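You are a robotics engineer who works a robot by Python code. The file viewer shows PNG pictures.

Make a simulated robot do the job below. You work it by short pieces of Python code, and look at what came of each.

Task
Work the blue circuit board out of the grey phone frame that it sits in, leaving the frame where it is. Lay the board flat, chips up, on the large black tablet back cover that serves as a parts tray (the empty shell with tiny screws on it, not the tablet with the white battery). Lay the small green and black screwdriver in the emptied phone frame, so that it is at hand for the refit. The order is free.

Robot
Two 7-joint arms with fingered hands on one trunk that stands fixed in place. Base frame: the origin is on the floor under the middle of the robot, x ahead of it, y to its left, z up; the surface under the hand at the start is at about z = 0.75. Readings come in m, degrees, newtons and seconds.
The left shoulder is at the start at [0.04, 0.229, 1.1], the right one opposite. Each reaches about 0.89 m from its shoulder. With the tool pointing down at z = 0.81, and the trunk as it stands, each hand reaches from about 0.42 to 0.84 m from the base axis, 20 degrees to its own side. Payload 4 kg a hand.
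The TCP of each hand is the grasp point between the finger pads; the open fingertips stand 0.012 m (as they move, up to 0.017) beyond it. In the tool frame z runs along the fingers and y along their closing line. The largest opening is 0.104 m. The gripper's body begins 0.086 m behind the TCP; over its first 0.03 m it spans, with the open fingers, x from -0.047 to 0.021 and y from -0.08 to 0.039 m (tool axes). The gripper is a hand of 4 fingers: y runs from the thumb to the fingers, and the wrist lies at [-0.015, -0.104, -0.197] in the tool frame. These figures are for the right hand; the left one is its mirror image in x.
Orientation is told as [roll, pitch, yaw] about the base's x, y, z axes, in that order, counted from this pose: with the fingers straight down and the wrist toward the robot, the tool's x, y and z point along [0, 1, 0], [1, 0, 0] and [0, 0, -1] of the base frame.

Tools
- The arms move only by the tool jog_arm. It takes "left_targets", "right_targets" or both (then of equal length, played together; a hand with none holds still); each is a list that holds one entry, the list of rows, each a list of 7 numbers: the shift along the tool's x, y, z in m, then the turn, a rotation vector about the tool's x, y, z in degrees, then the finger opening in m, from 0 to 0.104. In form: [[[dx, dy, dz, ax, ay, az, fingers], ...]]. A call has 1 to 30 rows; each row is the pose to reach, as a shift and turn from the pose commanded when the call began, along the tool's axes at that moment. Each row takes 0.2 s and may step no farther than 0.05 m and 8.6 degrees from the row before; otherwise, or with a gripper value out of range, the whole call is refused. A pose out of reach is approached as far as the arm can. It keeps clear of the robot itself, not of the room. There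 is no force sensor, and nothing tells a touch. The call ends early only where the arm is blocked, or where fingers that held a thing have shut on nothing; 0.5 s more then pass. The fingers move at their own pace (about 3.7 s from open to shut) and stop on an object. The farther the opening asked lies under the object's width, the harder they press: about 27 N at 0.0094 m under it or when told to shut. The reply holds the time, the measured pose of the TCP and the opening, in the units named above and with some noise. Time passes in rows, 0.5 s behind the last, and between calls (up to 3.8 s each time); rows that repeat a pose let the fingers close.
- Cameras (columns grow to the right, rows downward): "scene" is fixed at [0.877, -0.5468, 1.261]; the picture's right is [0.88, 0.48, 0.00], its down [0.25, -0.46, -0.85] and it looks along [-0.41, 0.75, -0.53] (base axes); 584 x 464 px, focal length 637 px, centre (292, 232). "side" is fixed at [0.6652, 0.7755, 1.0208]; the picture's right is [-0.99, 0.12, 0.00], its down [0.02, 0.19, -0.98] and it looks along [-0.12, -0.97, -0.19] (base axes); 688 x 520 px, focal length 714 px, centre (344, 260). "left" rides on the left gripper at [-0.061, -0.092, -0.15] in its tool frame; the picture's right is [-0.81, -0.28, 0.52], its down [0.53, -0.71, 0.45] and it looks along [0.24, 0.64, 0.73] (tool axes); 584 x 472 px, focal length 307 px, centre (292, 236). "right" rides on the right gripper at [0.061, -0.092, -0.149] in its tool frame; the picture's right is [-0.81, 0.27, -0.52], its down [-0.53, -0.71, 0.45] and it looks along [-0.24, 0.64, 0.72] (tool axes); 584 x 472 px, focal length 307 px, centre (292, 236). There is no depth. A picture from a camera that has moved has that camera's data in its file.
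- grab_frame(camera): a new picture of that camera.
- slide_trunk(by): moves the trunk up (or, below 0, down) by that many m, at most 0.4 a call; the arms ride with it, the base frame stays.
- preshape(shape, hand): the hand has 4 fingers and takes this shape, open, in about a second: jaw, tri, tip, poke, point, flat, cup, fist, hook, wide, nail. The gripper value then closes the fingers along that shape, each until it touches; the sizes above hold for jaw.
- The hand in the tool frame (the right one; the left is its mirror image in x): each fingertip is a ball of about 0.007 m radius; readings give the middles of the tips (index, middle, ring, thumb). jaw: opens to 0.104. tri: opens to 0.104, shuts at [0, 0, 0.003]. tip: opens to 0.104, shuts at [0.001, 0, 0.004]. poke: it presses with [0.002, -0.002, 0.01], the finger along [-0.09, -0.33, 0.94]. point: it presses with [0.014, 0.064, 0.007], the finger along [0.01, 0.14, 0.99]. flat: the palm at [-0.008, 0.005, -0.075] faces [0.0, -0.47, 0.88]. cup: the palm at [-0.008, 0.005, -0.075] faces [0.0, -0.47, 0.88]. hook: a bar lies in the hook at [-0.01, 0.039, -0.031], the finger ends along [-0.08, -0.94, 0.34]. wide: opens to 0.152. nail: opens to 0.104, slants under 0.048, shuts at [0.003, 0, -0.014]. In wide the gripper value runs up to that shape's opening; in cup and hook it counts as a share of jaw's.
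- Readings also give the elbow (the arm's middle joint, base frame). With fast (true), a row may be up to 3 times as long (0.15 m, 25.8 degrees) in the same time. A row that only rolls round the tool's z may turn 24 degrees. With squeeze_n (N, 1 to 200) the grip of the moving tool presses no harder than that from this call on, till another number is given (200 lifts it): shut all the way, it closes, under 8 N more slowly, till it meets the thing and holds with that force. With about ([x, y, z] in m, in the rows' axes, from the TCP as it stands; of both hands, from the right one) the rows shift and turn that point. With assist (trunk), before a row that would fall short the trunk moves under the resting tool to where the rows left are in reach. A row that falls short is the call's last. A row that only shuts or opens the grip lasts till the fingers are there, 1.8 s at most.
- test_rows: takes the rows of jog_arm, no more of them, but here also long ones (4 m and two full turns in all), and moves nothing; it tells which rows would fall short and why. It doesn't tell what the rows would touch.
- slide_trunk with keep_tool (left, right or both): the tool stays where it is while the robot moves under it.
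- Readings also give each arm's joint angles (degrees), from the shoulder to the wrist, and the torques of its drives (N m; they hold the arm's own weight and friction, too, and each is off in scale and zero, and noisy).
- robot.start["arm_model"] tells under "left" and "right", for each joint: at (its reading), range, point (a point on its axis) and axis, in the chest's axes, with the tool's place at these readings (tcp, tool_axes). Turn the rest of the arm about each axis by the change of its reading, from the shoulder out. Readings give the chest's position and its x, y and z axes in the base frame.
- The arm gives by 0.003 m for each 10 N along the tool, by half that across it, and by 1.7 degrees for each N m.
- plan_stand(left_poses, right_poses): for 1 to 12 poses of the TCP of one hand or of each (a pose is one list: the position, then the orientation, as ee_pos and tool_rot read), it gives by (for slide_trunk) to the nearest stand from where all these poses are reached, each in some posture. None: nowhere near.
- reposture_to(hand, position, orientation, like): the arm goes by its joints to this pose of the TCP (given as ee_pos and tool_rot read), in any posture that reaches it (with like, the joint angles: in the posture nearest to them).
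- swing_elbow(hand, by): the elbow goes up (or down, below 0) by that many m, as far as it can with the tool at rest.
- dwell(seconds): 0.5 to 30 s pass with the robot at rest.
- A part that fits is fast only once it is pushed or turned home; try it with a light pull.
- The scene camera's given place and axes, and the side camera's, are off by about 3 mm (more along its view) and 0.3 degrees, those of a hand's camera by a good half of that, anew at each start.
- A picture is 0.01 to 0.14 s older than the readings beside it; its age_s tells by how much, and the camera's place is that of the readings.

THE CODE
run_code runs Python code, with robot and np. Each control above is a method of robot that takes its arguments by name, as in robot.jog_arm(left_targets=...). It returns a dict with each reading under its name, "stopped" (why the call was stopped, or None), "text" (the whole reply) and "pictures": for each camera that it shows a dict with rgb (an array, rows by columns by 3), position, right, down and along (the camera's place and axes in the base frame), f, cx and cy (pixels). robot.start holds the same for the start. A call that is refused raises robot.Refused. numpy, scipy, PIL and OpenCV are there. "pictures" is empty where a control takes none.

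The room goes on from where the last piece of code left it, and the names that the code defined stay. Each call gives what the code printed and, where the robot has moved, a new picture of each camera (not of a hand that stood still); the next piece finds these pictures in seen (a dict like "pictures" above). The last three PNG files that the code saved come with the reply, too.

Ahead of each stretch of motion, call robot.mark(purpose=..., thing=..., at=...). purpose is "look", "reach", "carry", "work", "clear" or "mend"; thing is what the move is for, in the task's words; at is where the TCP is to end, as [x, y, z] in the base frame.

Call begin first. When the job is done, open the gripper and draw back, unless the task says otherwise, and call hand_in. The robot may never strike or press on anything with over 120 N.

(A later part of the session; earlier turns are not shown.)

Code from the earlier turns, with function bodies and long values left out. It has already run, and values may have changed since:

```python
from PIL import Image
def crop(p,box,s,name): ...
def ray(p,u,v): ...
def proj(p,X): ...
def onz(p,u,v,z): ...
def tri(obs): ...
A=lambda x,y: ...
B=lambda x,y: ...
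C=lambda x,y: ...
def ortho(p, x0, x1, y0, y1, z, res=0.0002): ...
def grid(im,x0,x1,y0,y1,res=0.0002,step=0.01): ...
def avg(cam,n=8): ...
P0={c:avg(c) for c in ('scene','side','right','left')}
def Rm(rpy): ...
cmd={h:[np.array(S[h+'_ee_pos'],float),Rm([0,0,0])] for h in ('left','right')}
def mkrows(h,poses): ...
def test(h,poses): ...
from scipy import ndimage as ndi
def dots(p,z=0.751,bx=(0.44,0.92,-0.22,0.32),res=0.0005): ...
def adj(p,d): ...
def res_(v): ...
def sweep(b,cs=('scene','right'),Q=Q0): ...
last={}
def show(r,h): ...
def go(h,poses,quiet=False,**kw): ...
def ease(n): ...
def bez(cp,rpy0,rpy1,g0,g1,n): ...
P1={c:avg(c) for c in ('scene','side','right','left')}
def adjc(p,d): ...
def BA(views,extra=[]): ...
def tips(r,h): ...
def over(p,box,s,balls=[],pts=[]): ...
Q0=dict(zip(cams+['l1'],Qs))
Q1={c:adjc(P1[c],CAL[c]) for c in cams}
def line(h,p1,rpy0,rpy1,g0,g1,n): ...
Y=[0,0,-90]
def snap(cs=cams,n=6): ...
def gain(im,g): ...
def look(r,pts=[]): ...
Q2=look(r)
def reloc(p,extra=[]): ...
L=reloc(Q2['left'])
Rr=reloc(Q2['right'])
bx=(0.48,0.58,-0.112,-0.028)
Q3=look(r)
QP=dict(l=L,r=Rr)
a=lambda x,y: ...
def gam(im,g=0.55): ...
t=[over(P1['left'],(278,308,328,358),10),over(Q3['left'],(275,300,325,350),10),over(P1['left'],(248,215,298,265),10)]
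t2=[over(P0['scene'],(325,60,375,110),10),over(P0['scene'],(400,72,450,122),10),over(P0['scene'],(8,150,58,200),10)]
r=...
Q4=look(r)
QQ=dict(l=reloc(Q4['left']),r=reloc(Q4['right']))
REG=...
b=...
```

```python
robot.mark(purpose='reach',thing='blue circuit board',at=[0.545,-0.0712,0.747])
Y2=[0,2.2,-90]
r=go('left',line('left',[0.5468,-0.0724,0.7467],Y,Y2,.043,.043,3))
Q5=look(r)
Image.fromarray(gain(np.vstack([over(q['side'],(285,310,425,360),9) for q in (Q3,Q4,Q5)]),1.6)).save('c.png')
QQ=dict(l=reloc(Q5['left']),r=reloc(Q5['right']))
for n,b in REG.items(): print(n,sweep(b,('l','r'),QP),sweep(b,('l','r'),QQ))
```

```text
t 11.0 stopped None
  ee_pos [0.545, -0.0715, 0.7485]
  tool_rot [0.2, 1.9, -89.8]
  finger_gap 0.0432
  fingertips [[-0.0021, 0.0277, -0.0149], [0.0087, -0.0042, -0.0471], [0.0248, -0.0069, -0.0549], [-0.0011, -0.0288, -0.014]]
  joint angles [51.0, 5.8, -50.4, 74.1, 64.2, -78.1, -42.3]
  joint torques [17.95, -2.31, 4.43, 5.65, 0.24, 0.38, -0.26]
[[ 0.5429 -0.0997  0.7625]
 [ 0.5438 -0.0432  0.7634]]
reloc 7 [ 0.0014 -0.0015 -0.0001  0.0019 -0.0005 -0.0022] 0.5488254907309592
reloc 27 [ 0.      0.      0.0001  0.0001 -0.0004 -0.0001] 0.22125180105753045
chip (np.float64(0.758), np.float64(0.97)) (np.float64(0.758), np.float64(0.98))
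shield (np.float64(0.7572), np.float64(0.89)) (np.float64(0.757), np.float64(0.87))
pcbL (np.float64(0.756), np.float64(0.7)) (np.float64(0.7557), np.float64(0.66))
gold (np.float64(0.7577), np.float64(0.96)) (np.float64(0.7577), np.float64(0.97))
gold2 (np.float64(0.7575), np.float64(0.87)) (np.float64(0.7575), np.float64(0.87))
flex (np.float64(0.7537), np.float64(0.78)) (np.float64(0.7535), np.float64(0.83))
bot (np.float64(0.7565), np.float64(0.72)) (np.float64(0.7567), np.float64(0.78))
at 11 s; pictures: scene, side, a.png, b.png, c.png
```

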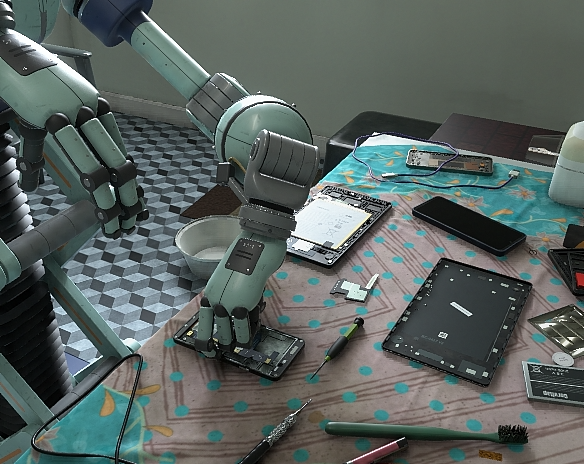

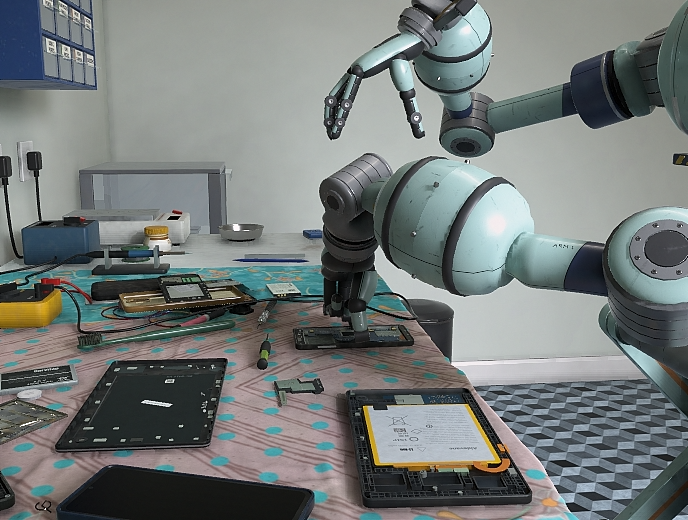

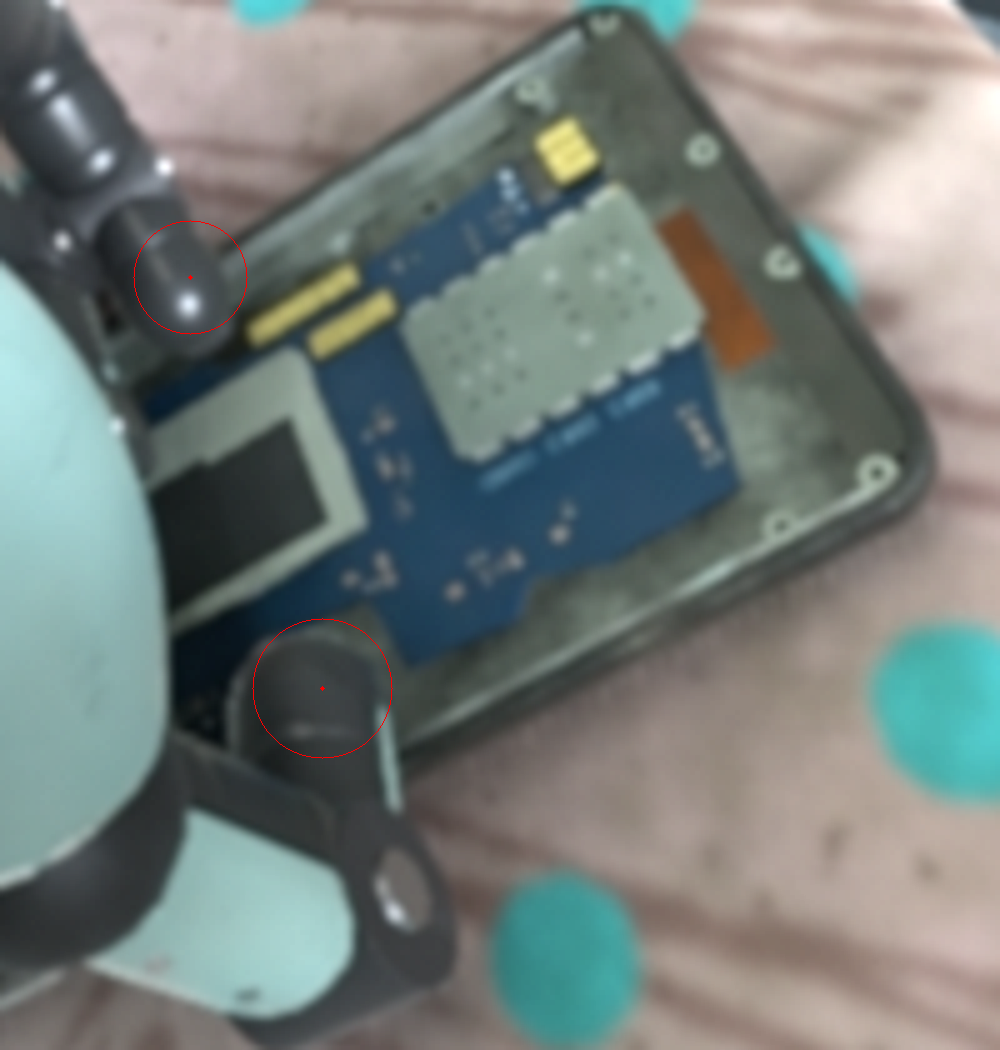

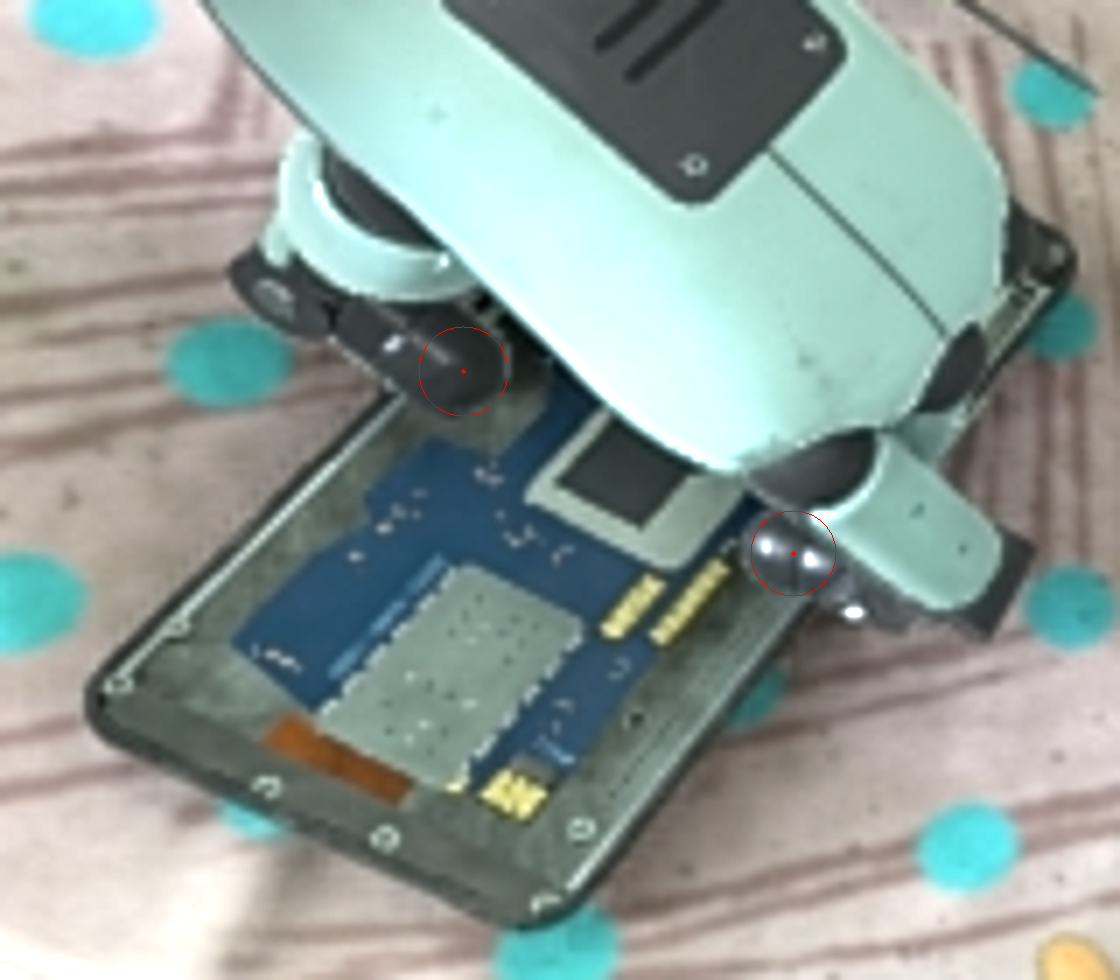

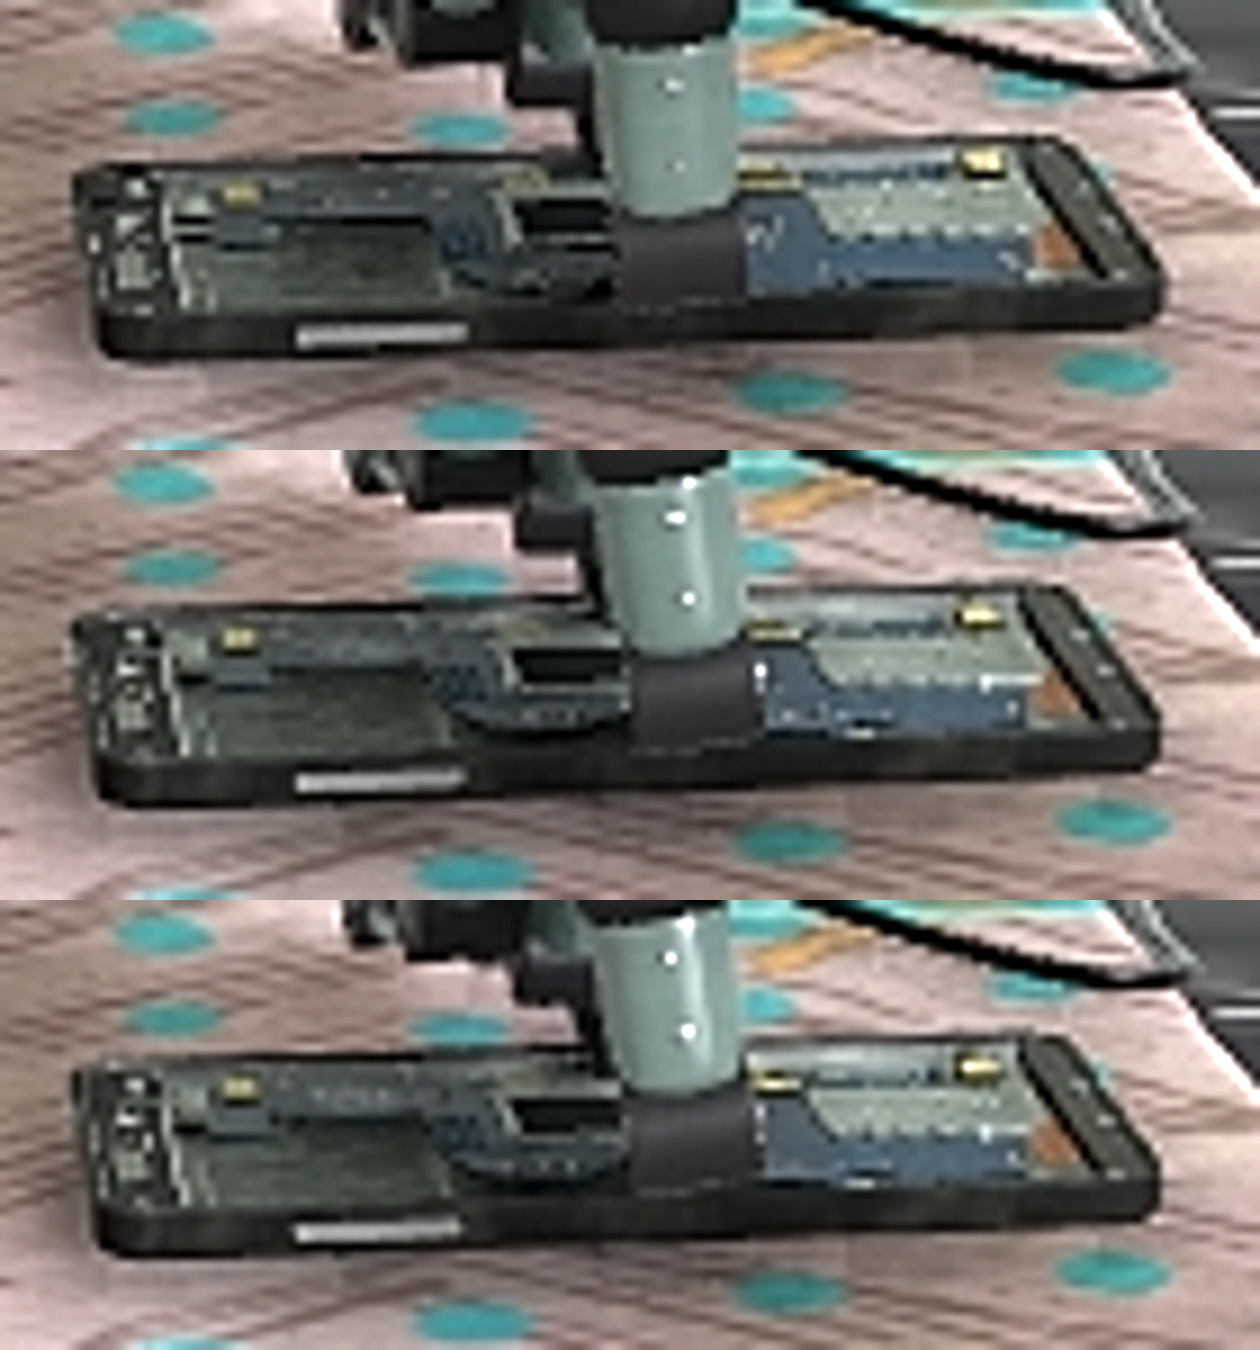

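```python
robot.mark(purpose='work',thing='blue circuit board',at=[0.545,-0.0715,0.747])
r=go('left',[(cmd['left'][0],Y2,0.0)],squeeze_n=5)
Q6=look(r)
Image.fromarray(gain(np.vstack([over(q['side'],(285,310,425,360),9) for q in (Q5,Q6)]),1.6)).save('c.png')
QQ=dict(l=reloc(Q6['left']),r=reloc(Q6['right']))
for n,b in REG.items(): print(n,sweep(b,('l','r'),QP),sweep(b,('l','r'),QQ))
```

```text
t 12.9 stopped None
  ee_pos [0.5449, -0.0707, 0.7477]
  tool_rot [0.1, 2.1, -89.9]
  finger_gap 0.0282
  fingertips [[-0.0016, 0.0211, -0.0149], [0.0088, -0.0036, -0.0527], [0.0252, -0.0066, -0.0592], [-0.0019, -0.0224, -0.0155]]
  joint angles [51.0, 5.8, -50.4, 74.0, 64.1, -78.1, -42.3]
  joint torques [19.25, -2.61, 4.36, 5.1, 0.17, 0.3, -0.1]
[[ 0.5433 -0.0923  0.7618]
 [ 0.5429 -0.0489  0.764 ]]
reloc 7 [ 0.0012 -0.0008  0.0003  0.0024 -0.0004  0.    ] 0.4839786719421811
reloc 27 [ 0.0001  0.      0.0001  0.0002 -0.0004 -0.    ] 0.23145878936933315
chip (np.float64(0.758), np.float64(0.97)) (np.float64(0.7582), np.float64(0.96))
shield (np.float64(0.7572), np.float64(0.89)) (np.float64(0.758), np.float64(0.96))
pcbL (np.float64(0.756), np.float64(0.7)) (np.float64(0.7562), np.float64(0.75))
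gold (np.float64(0.7577), np.float64(0.96)) (np.float64(0.7582), np.float64(0.93))
gold2 (np.float64(0.7575), np.float64(0.87)) (np.float64(0.7585), np.float64(0.81))
flex (np.float64(0.7537), np.float64(0.78)) (np.float64(0.759), np.float64(0.62))
bot (np.float64(0.7565), np.float64(0.72)) (np.float64(0.7567), np.float64(0.74))
at 13 s; pictures: scene, left, side, a.png, b.png, c.png
```

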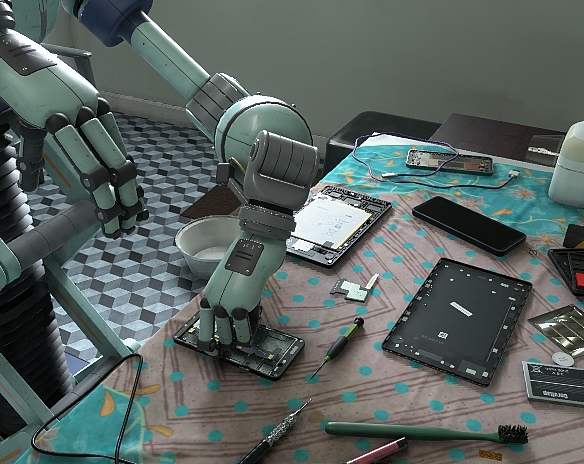

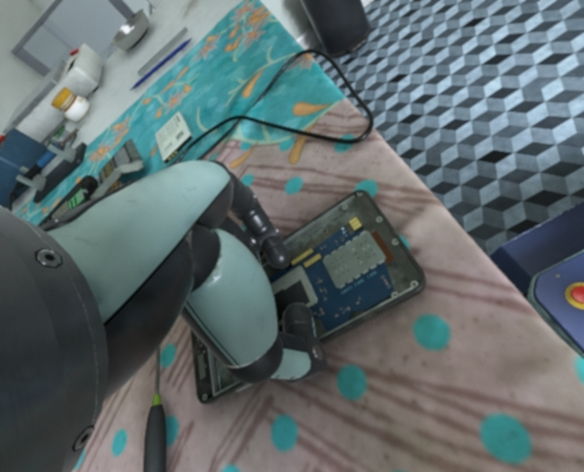

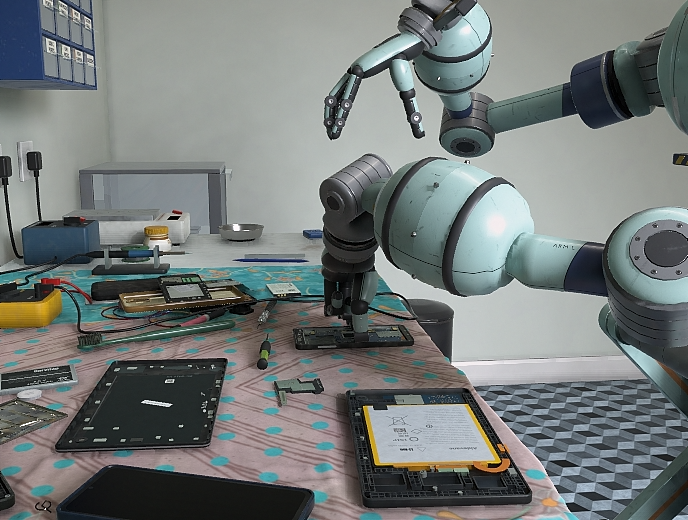

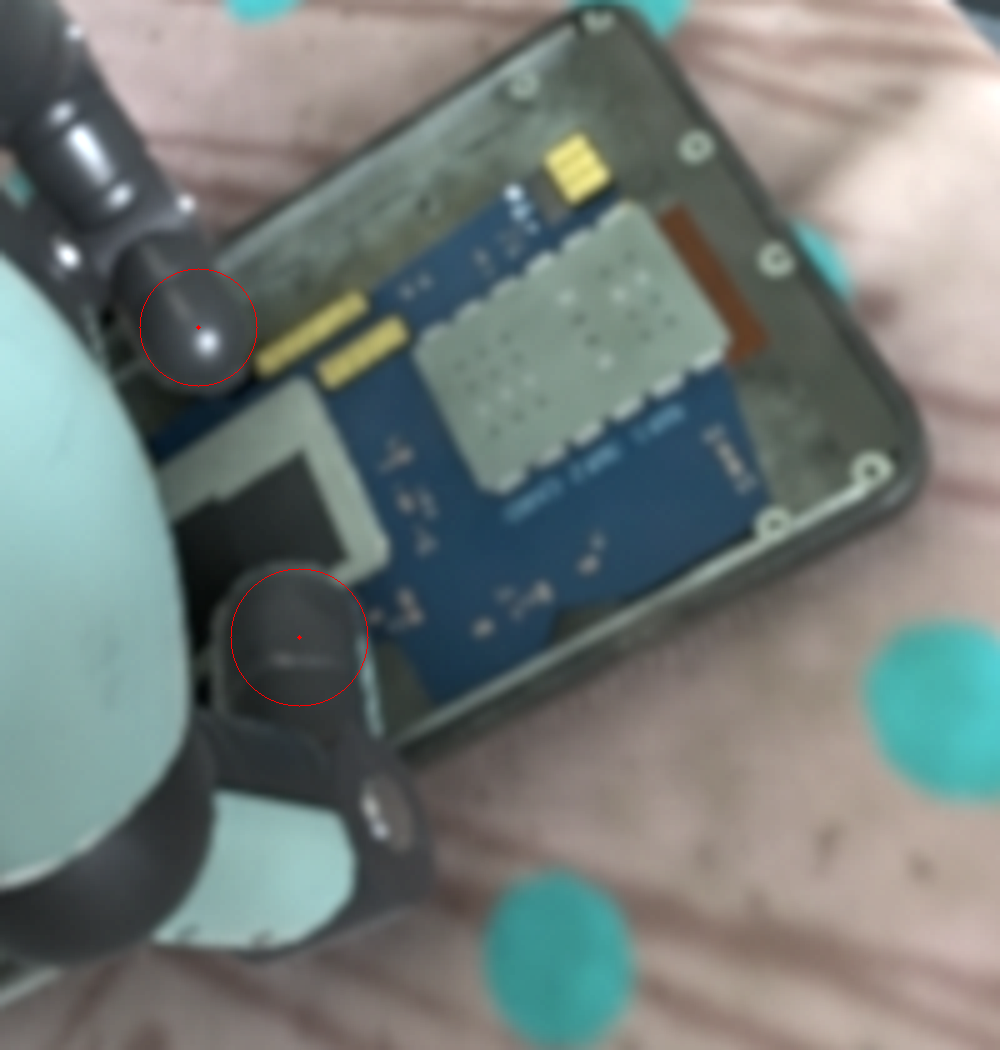

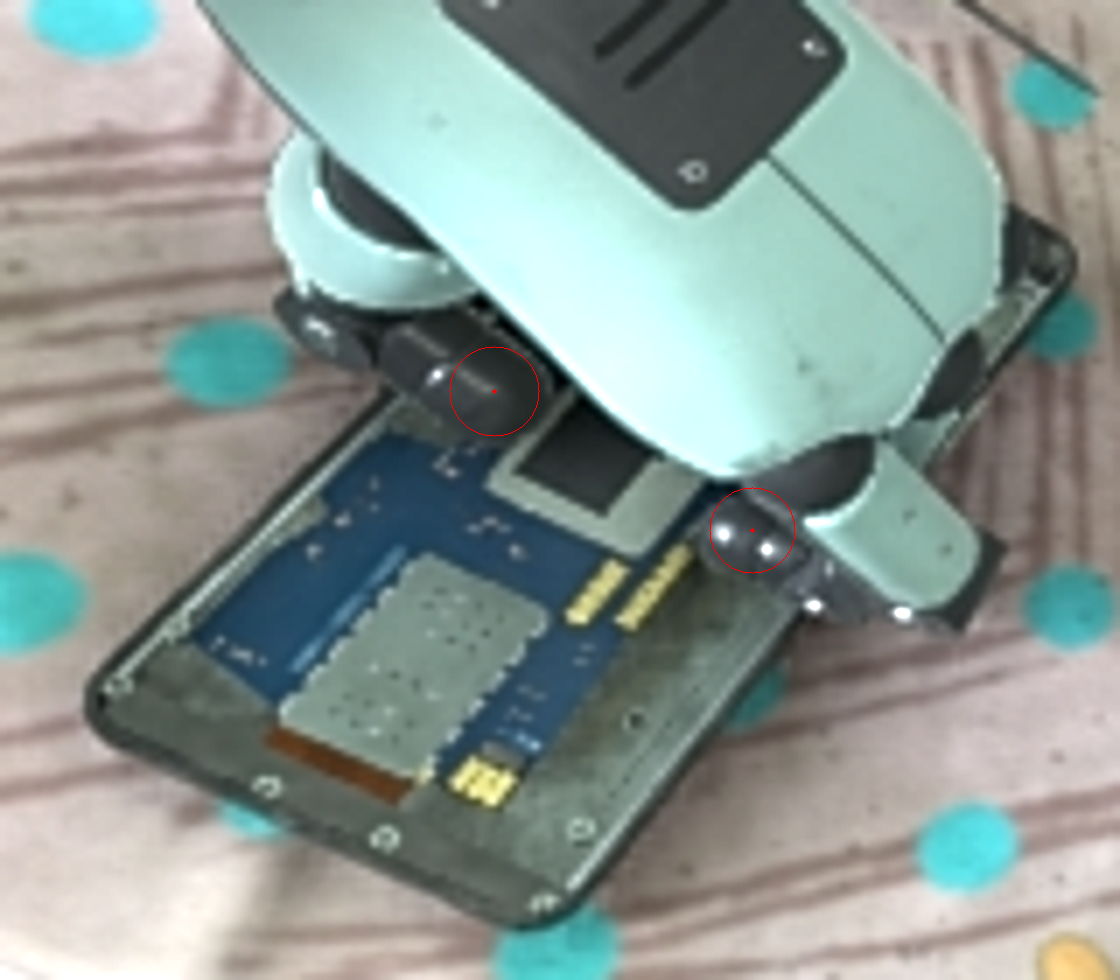

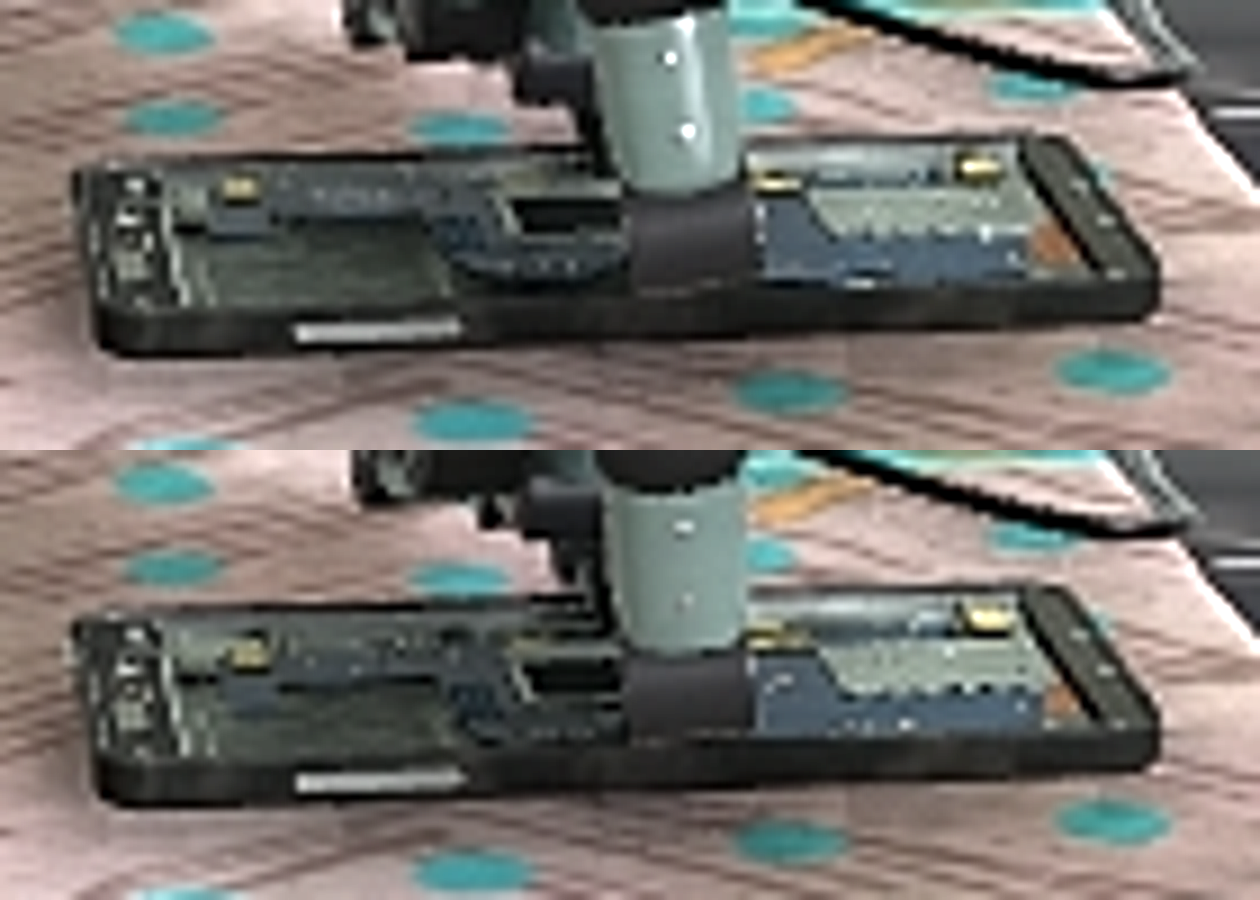

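```python
robot.mark(purpose='work',thing='blue circuit board',at=[0.545,-0.073,0.758])
r=go('left',[([0.5468,-0.0726,0.748],Y2,0),([0.5468,-0.0732,0.7498],Y2,0),([0.5468,-0.0738,0.752],Y2,0),([0.5468,-0.0742,0.755],Y2,0),([0.5468,-0.0745,0.7575],Y2,0),([0.5468,-0.0745,0.7585],Y2,0)])
Q7=look(r)
QQ=dict(l=reloc(Q7['left']),r=reloc(Q7['right']))
```

```text
t 14.6 stopped None
  ee_pos [0.5449, -0.0735, 0.7586]
  tool_rot [0.2, 2.1, -90.0]
  finger_gap 0.0277
  fingertips [[-0.0016, 0.0211, -0.0149], [0.0092, -0.0029, -0.0563], [0.0258, -0.0045, -0.0642], [-0.0019, -0.0211, -0.0153]]
  joint angles [51.9, 5.4, -50.2, 74.4, 64.3, -79.1, -41.3]
  joint torques [20.8, -2.56, 5.94, 6.16, 0.47, 0.51, -0.12]
[[ 0.5432 -0.0951  0.7727]
 [ 0.5429 -0.053   0.7747]]
reloc 8 [ 0.0013 -0.0017  0.0002  0.0011 -0.0011 -0.0011] 0.571343457050791
reloc 28 [ 0.0001 -0.      0.0001  0.0002 -0.0004  0.    ] 0.31269876786097645
at 15 s; pictures: scene, left, side, a.png, b.png, c.png
```

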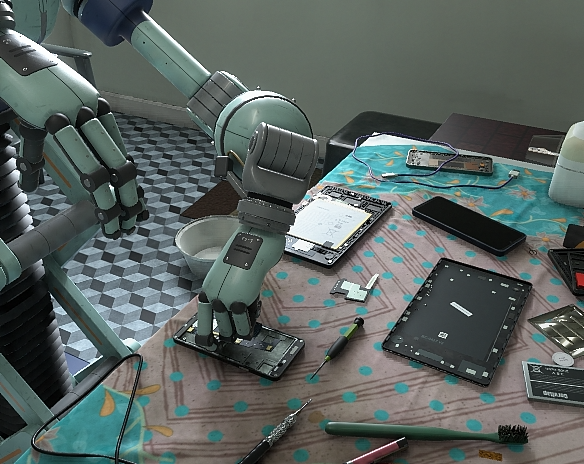

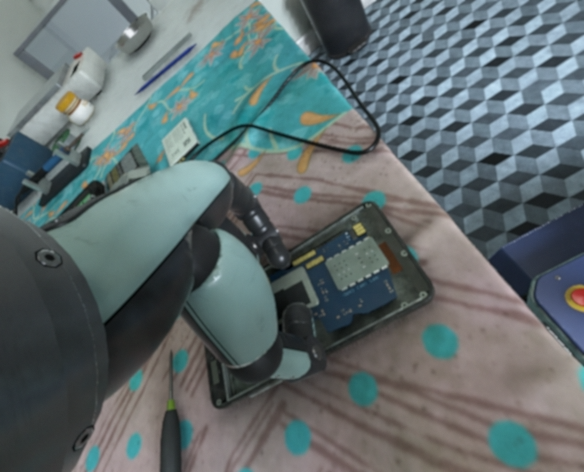

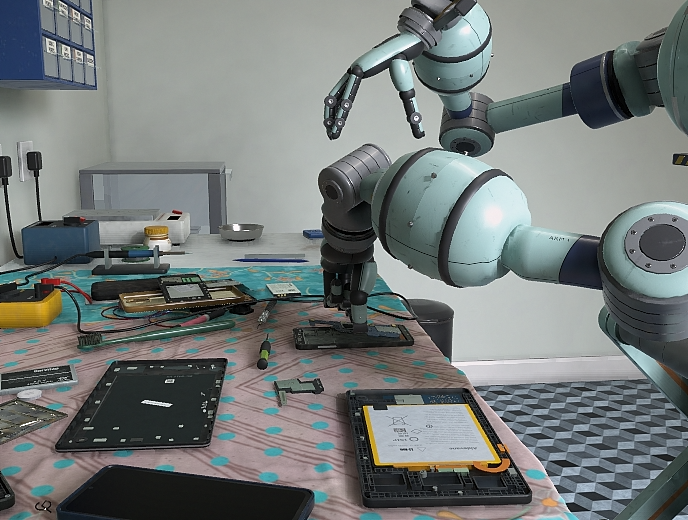

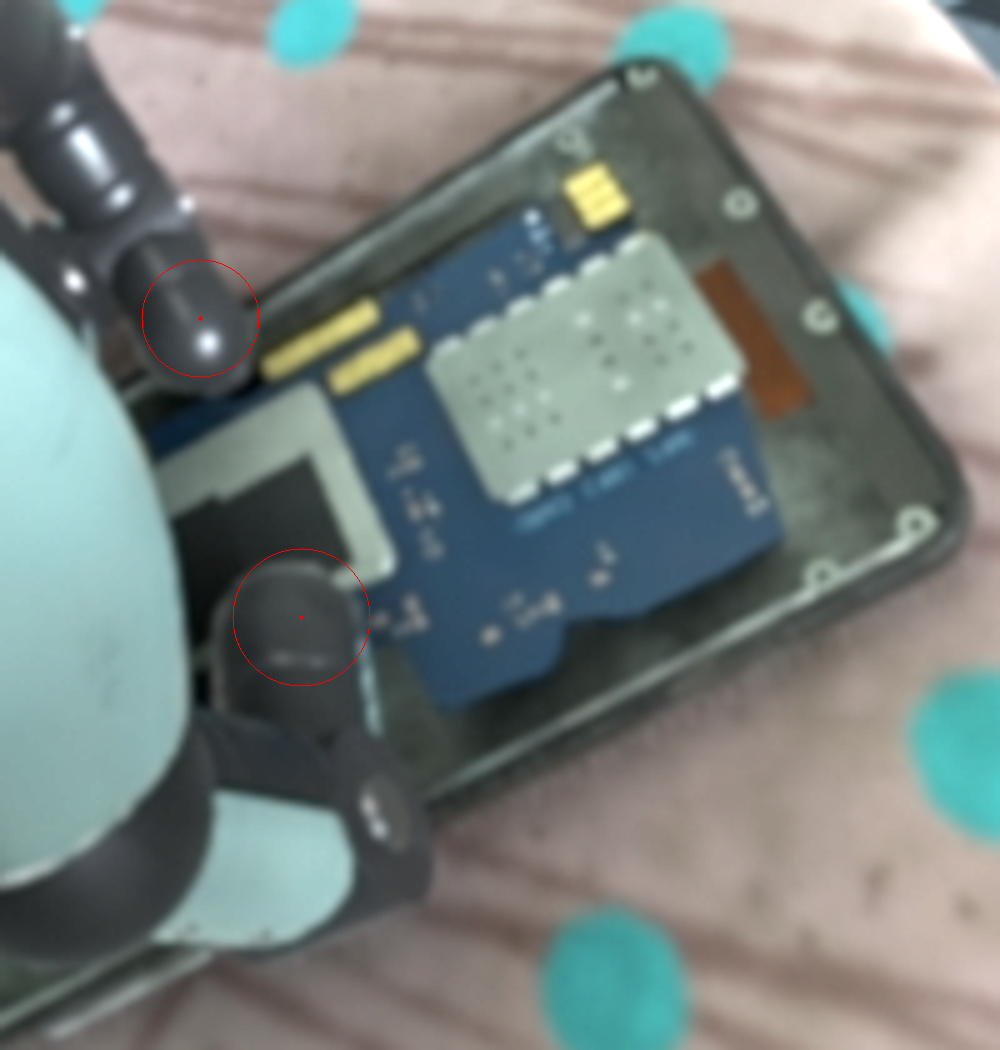

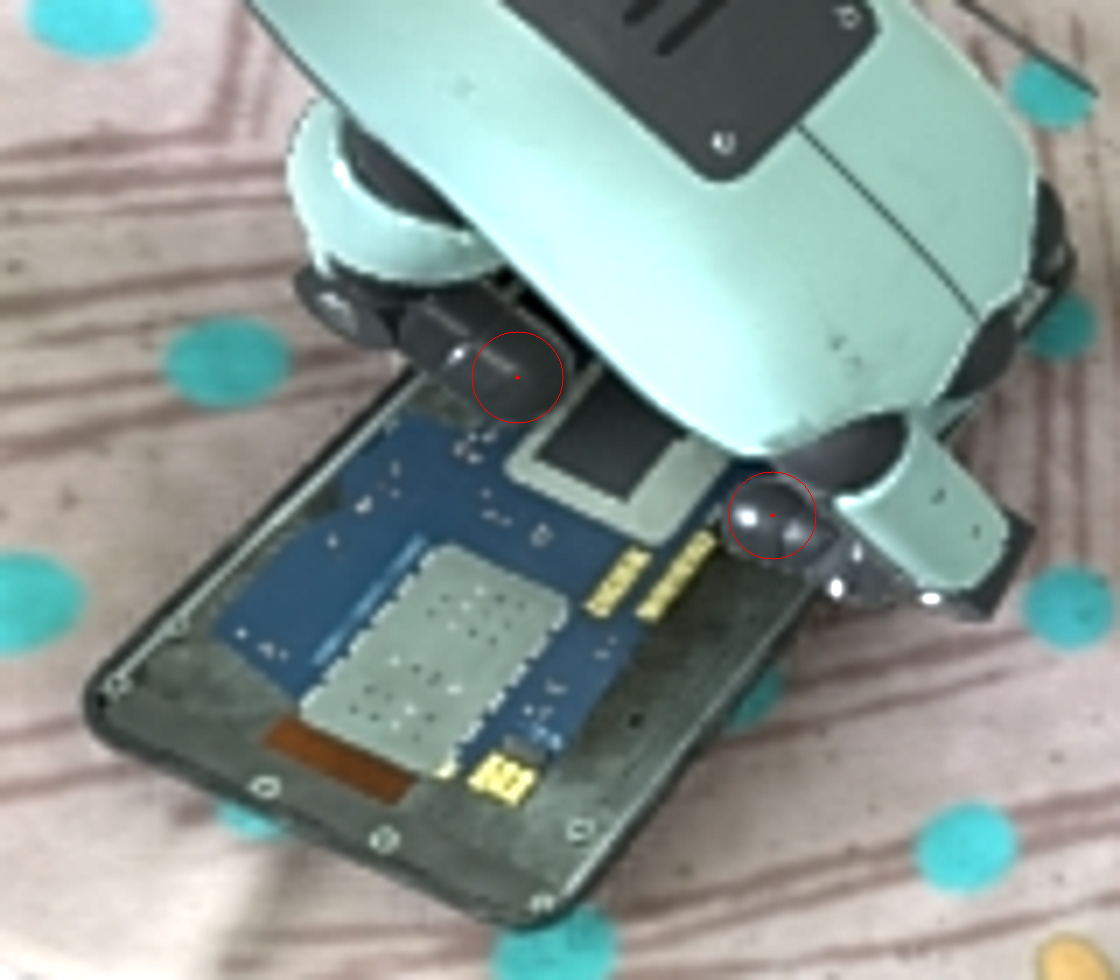

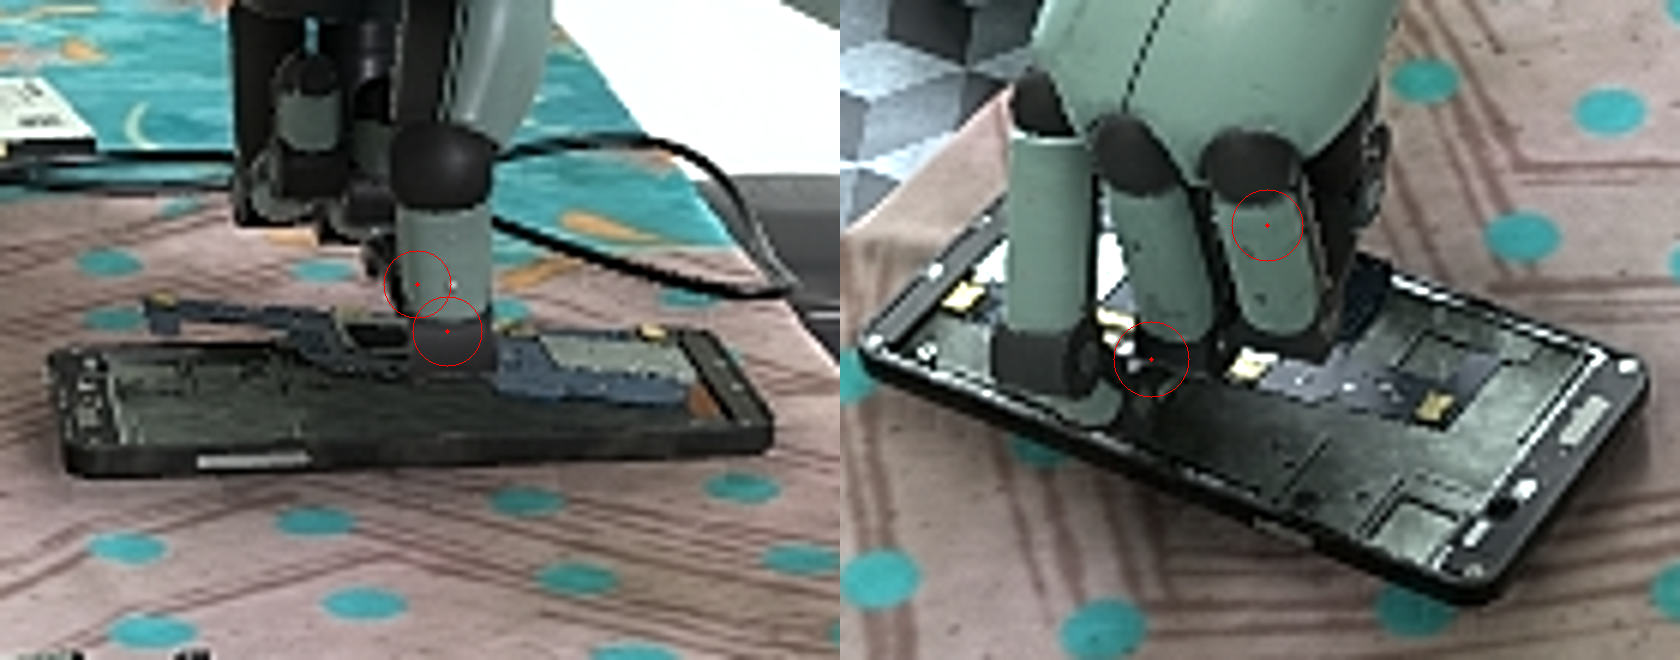

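```python
def blob(p,uv,w=7):
    u,v=int(round(uv[0])),int(round(uv[1])); im=p['rgb'][v-w:v+w+1,u-w:u+w+1].astype(float)
    s=(im[...,0]+im[...,1])/2-im[...,2]; s=np.clip(s-.45*s.max(),0,None); c=ndi.center_of_mass(s)
    return u-w+c[1],v-w+c[0]
a=lambda x,y:(QQ['l'],240+x/5-.5,190+y/5-.5); b=lambda x,y:(QQ['r'],x/7-.5,200+y/7-.5)
sd=lambda x,y:(Q7['side'],285+x/6-.5,270+y/6-.5); sc=lambda x,y:(Q7['scene'],170+(x-840)/6-.5,280+y/6-.5)
F={}
for n,o in dict(gold2=[a(597,197),b(503,778)],gold2s=[sd(652,332),sc(961,294)],gold1s=[sd(165,299),sc(1433,408)],gold3s=[sd(350,315),sc(1246,367)],goldA=[a(321,340),b(679,576)],goldB=[a(374,361),b(618,583)],
    cornerL=[a(785,538),b(212,633)],notchc=[a(447,715),b(415,412)],chipc=[a(309,458),b(630,501)],shc=[a(428,358),b(568,602)],shc2=[a(502,503),b(440,541)]).items():
    X,e=tri(o);F[n]=X;print(n,X,e)
for n,b_ in dict(label=(.74,.78,.095,.13),qr=(.745,.77,.04,.068),cloth=(.66,.695,.1,.2)).items(): print(n,sweep(b_,('left','scene'),Q0),sweep(b_,('side','scene'),Q0),sweep(b_,('left','right'),Q0))
bx=(0.69,0.845,-0.02,0.225)
Image.fromarray(np.vstack([grid(gam(ortho(Q0[c],*bx,0.7525,res=.0003),.7),*bx,res=.0003,step=.02) for c in ('scene','side')])).save('a.png')
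crop(P0['side'],(45,350,240,460),7,'b.png')
```

```text
gold2 [ 0.4934 -0.0878  0.7623] [array([-0.,  0.]), array([-0.,  0.])]
gold2s [ 0.493  -0.0882  0.7629] [array([ 0.3, -0.3]), array([0.3, 0.3])]
gold1s [ 0.5984 -0.0833  0.7745] [array([-0.,  0.]), array([-0., -0.])]
gold3s [ 0.5586 -0.0856  0.7694] [array([ 0.3, -0.2]), array([0.3, 0.2])]
goldA [ 0.5302 -0.0889  0.7659] [array([-0.,  0.]), array([-0.,  0.])]
goldB [ 0.5251 -0.0825  0.7656] [array([ 0.1, -0. ]), array([ 0., -0.])]
cornerL [ 0.4948 -0.0431  0.7586] [array([ 0.1, -0. ]), array([ 0., -0.])]
notchc [ 0.5346 -0.0423  0.7623] [array([-0.9,  0.4]), array([-0.3,  0.4])]
chipc [ 0.5372 -0.0757  0.7657] [array([-0.,  0.]), array([-0.,  0.])]
shc [ 0.519  -0.0789  0.7658] [array([-0.,  0.]), array([-0.,  0.])]
shc2 [ 0.5186 -0.0588  0.765 ] [array([-0.3,  0.1]), array([-0.1,  0.1])]
label (np.float64(0.7525), np.float64(0.6)) (np.float64(0.7525), np.float64(0.87)) (np.float64(0.7525), np.float64(0.91))
qr (np.float64(0.7525), np.float64(0.49)) (np.float64(0.7525), np.float64(0.68)) (np.float64(0.7525), np.float64(0.83))
cloth (np.float64(0.7507), np.float64(0.94)) (np.float64(0.7505), np.float64(0.82)) (np.float64(0.7507), np.float64(0.06))
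at 15 s; pictures: a.png, b.png
```

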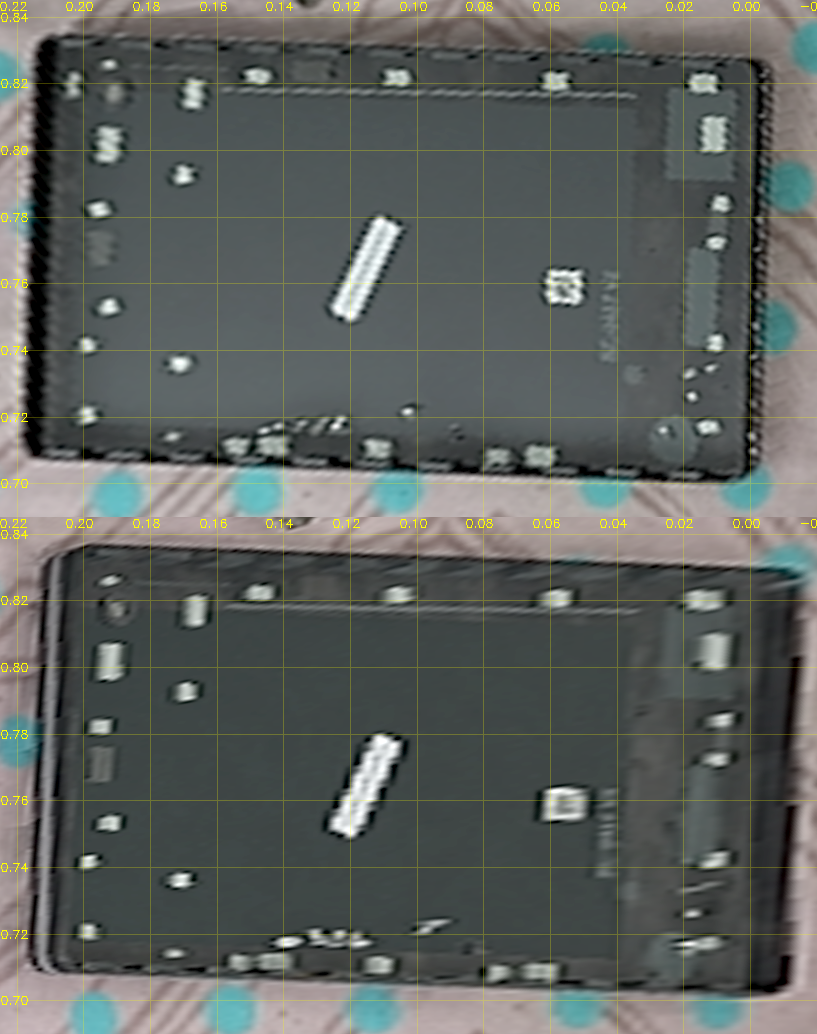

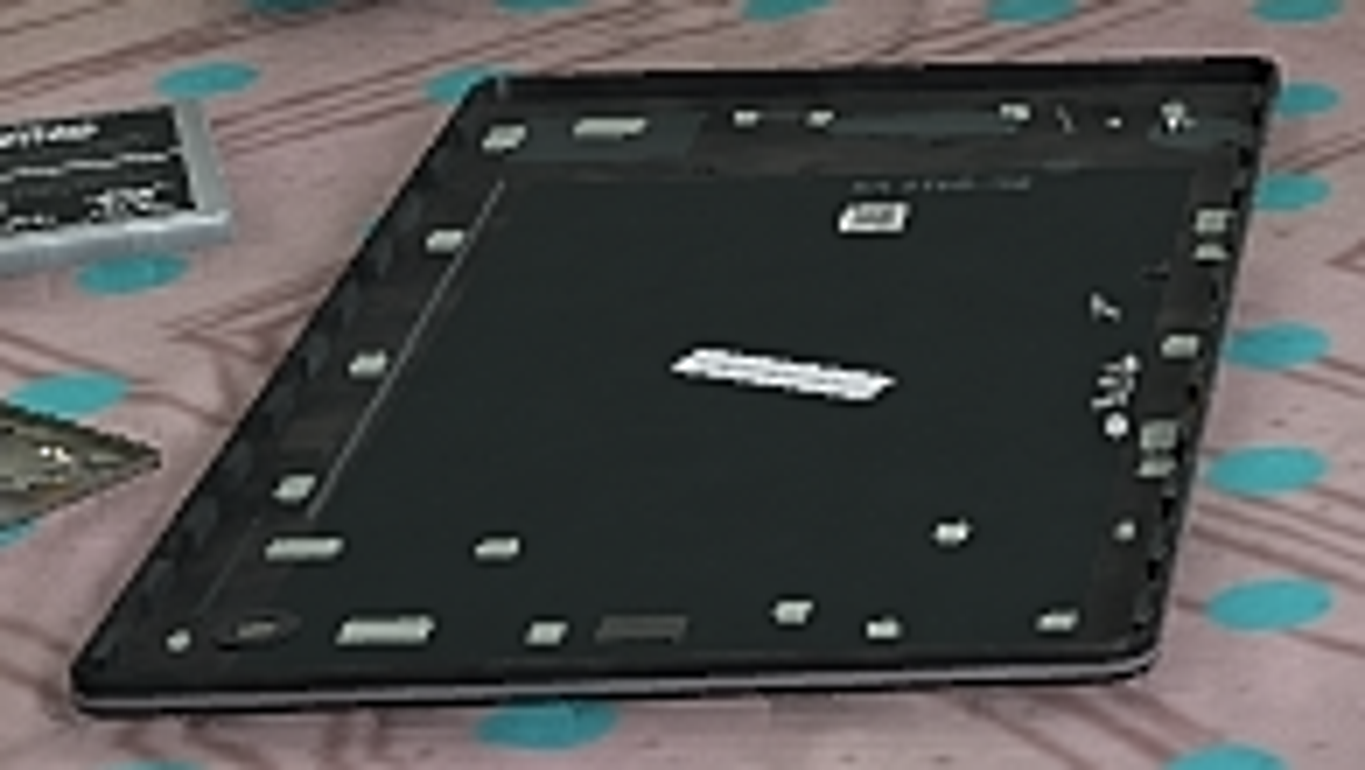

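```python
g=avg('left',3)
print(blob(last['left']['pictures']['left'],(359,229),9) if 'left' in last['left']['pictures'] else None,blob(Q7['left'],(359,229),9),blob(g,(359,229),9))
Y3=[-6,0,-3]
ps=bez([cmd['left'][0],[0.547,-0.0745,0.80],[0.58,-0.05,0.80],[0.74,0.085,0.79],[0.772,0.103,0.79],[0.772,0.103,0.76]],Y2,Y3,0,0,28)
# hold the turn back until the board is above the rim
ps=[(p,np.array(Y2)+(np.array(Y3)-Y2)*(lambda s:s*s*(3-2*s))(np.clip((i+1-3)/22,0,1)),g_) for i,(p,_,g_) in enumerate(ps)]
for p in ps[::2]: print(p[0],p[1])
_=test('left',ps)
_=test('left',[ps[14],ps[-1],([0.772,0.103,0.746],Y3,0)])
```

```text
None (np.float64(358.79100286644695), np.float64(228.66008228847767)) (np.float64(358.796809081844), np.float64(228.6873130321393))
[ 0.5468 -0.0745  0.7591] [  0.    2.2 -90. ]
[ 0.5471 -0.0743  0.764 ] [  0.    2.2 -90. ]
[ 0.5492 -0.0727  0.7721] [ -0.1397   2.1488 -87.9737]
[ 0.5562 -0.0672  0.7809] [ -0.5229   2.0083 -82.4177]
[ 0.5723 -0.0543  0.7882] [ -1.0954   1.7983 -74.1165]
[ 0.6003 -0.0318  0.7923] [ -1.8032   1.5388 -63.8542]
[ 0.6386 -0.0008  0.7933] [ -2.592    1.2496 -52.4155]
[0.681  0.0333 0.7916] [ -3.408    0.9504 -40.5845]
[0.7192 0.0635 0.788 ] [ -4.1968   0.6612 -29.1458]
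[0.747  0.0849 0.7829] [ -4.9046   0.4017 -18.8835]
[0.7629 0.0967 0.7767] [ -5.4771   0.1917 -10.5823]
[0.7697 0.1016 0.7699] [-5.8603  0.0512 -5.0263]
[0.7717 0.1028 0.764 ] [-6.  0. -3.]
[0.772  0.103  0.7605] [-6.  0. -3.]
every row is in reach
left fingertips at the last pose, as now bent (base frame): [[0.791, 0.102, 0.774], [0.768, 0.119, 0.816], [0.767, 0.136, 0.821], [0.749, 0.105, 0.775]]
every row is in reach
left fingertips at the last pose, as now bent (base frame): [[0.791, 0.102, 0.76], [0.768, 0.119, 0.802], [0.767, 0.136, 0.807], [0.749, 0.105, 0.761]]
at 15 s; pictures: scene, side
```

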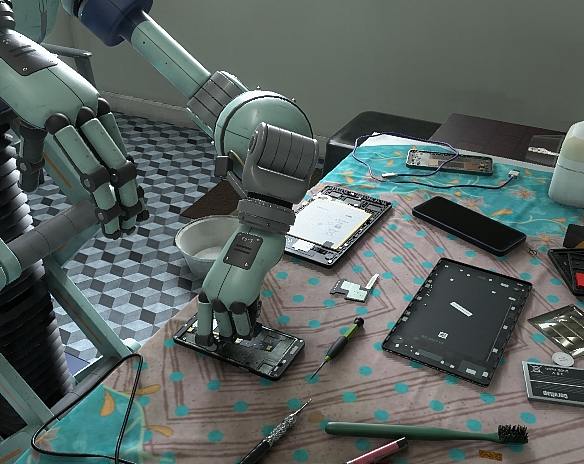

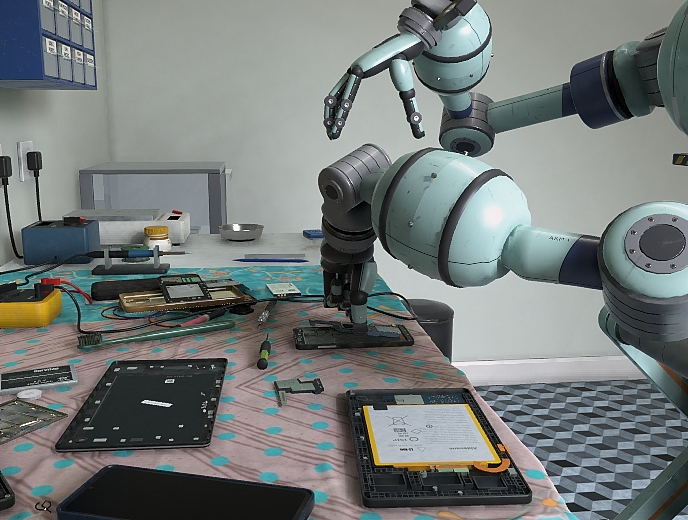

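```python
robot.mark(purpose='carry',thing='blue circuit board',at=[0.770,0.104,0.747])
r=go('left',line('left',[0.548,-0.0738,0.776],Y2,Y2,0,0,5))
bl=blob(robot.grab_frame(camera='left')['pictures']['left'],(359,229),9); print(bl)
if np.hypot(bl[0]-358.8,bl[1]-228.7)<1.5:
    ps=bez([cmd['left'][0],[0.556,-0.068,0.80],[0.74,0.085,0.79],[0.772,0.103,0.788],[0.772,0.103,0.758]],Y2,Y3,0,0,22)
    r=go('left',ps)
    Q8=snap(); print(blob(Q8['left'],(359,229),9))
    T=tips(r,'left')[[0,3]]
    Image.fromarray(gain(over(Q8['left'],(240,190,440,400),5,T),1.2)).save('a.png')
    Image.fromarray(gain(np.hstack([over(Q8['side'],(80,335,230,455),6,T),over(Q8['scene'],(385,260,535,380),6,T)]),1.4)).save('c.png')
```

```text
t 15.8 stopped None
  ee_pos [0.5467, -0.0722, 0.7764]
  tool_rot [0.2, 2.1, -90.0]
  finger_gap 0.0277
  fingertips [[-0.0016, 0.0211, -0.0149], [0.0092, -0.0029, -0.0563], [0.0258, -0.0045, -0.0642], [-0.0019, -0.0211, -0.0153]]
  joint angles [53.1, 5.7, -49.6, 75.7, 64.8, -80.8, -40.1]
  joint torques [21.46, -3.77, 6.02, 6.01, 0.46, 0.44, -0.07]
(np.float64(358.9536245799328), np.float64(229.10523283725396))
t 20.5 stopped None
  ee_pos [0.7699, 0.1038, 0.7594]
  tool_rot [-5.8, 0.3, -3.0]
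  finger_gap 0.0277
  fingertips [[-0.0016, 0.0211, -0.0149], [0.0092, -0.0029, -0.0563], [0.0258, -0.0045, -0.0642], [-0.0019, -0.0211, -0.0153]]
  joint angles [61.6, 6.2, -41.0, 44.0, 29.9, -58.6, 23.2]
  joint torques [24.45, 0.06, 3.56, 7.05, -0.16, 0.62, -0.14]
(np.float64(361.8655335790028), np.float64(236.84582988644055))
at 21 s; pictures: scene, left, side, a.png, c.png
```

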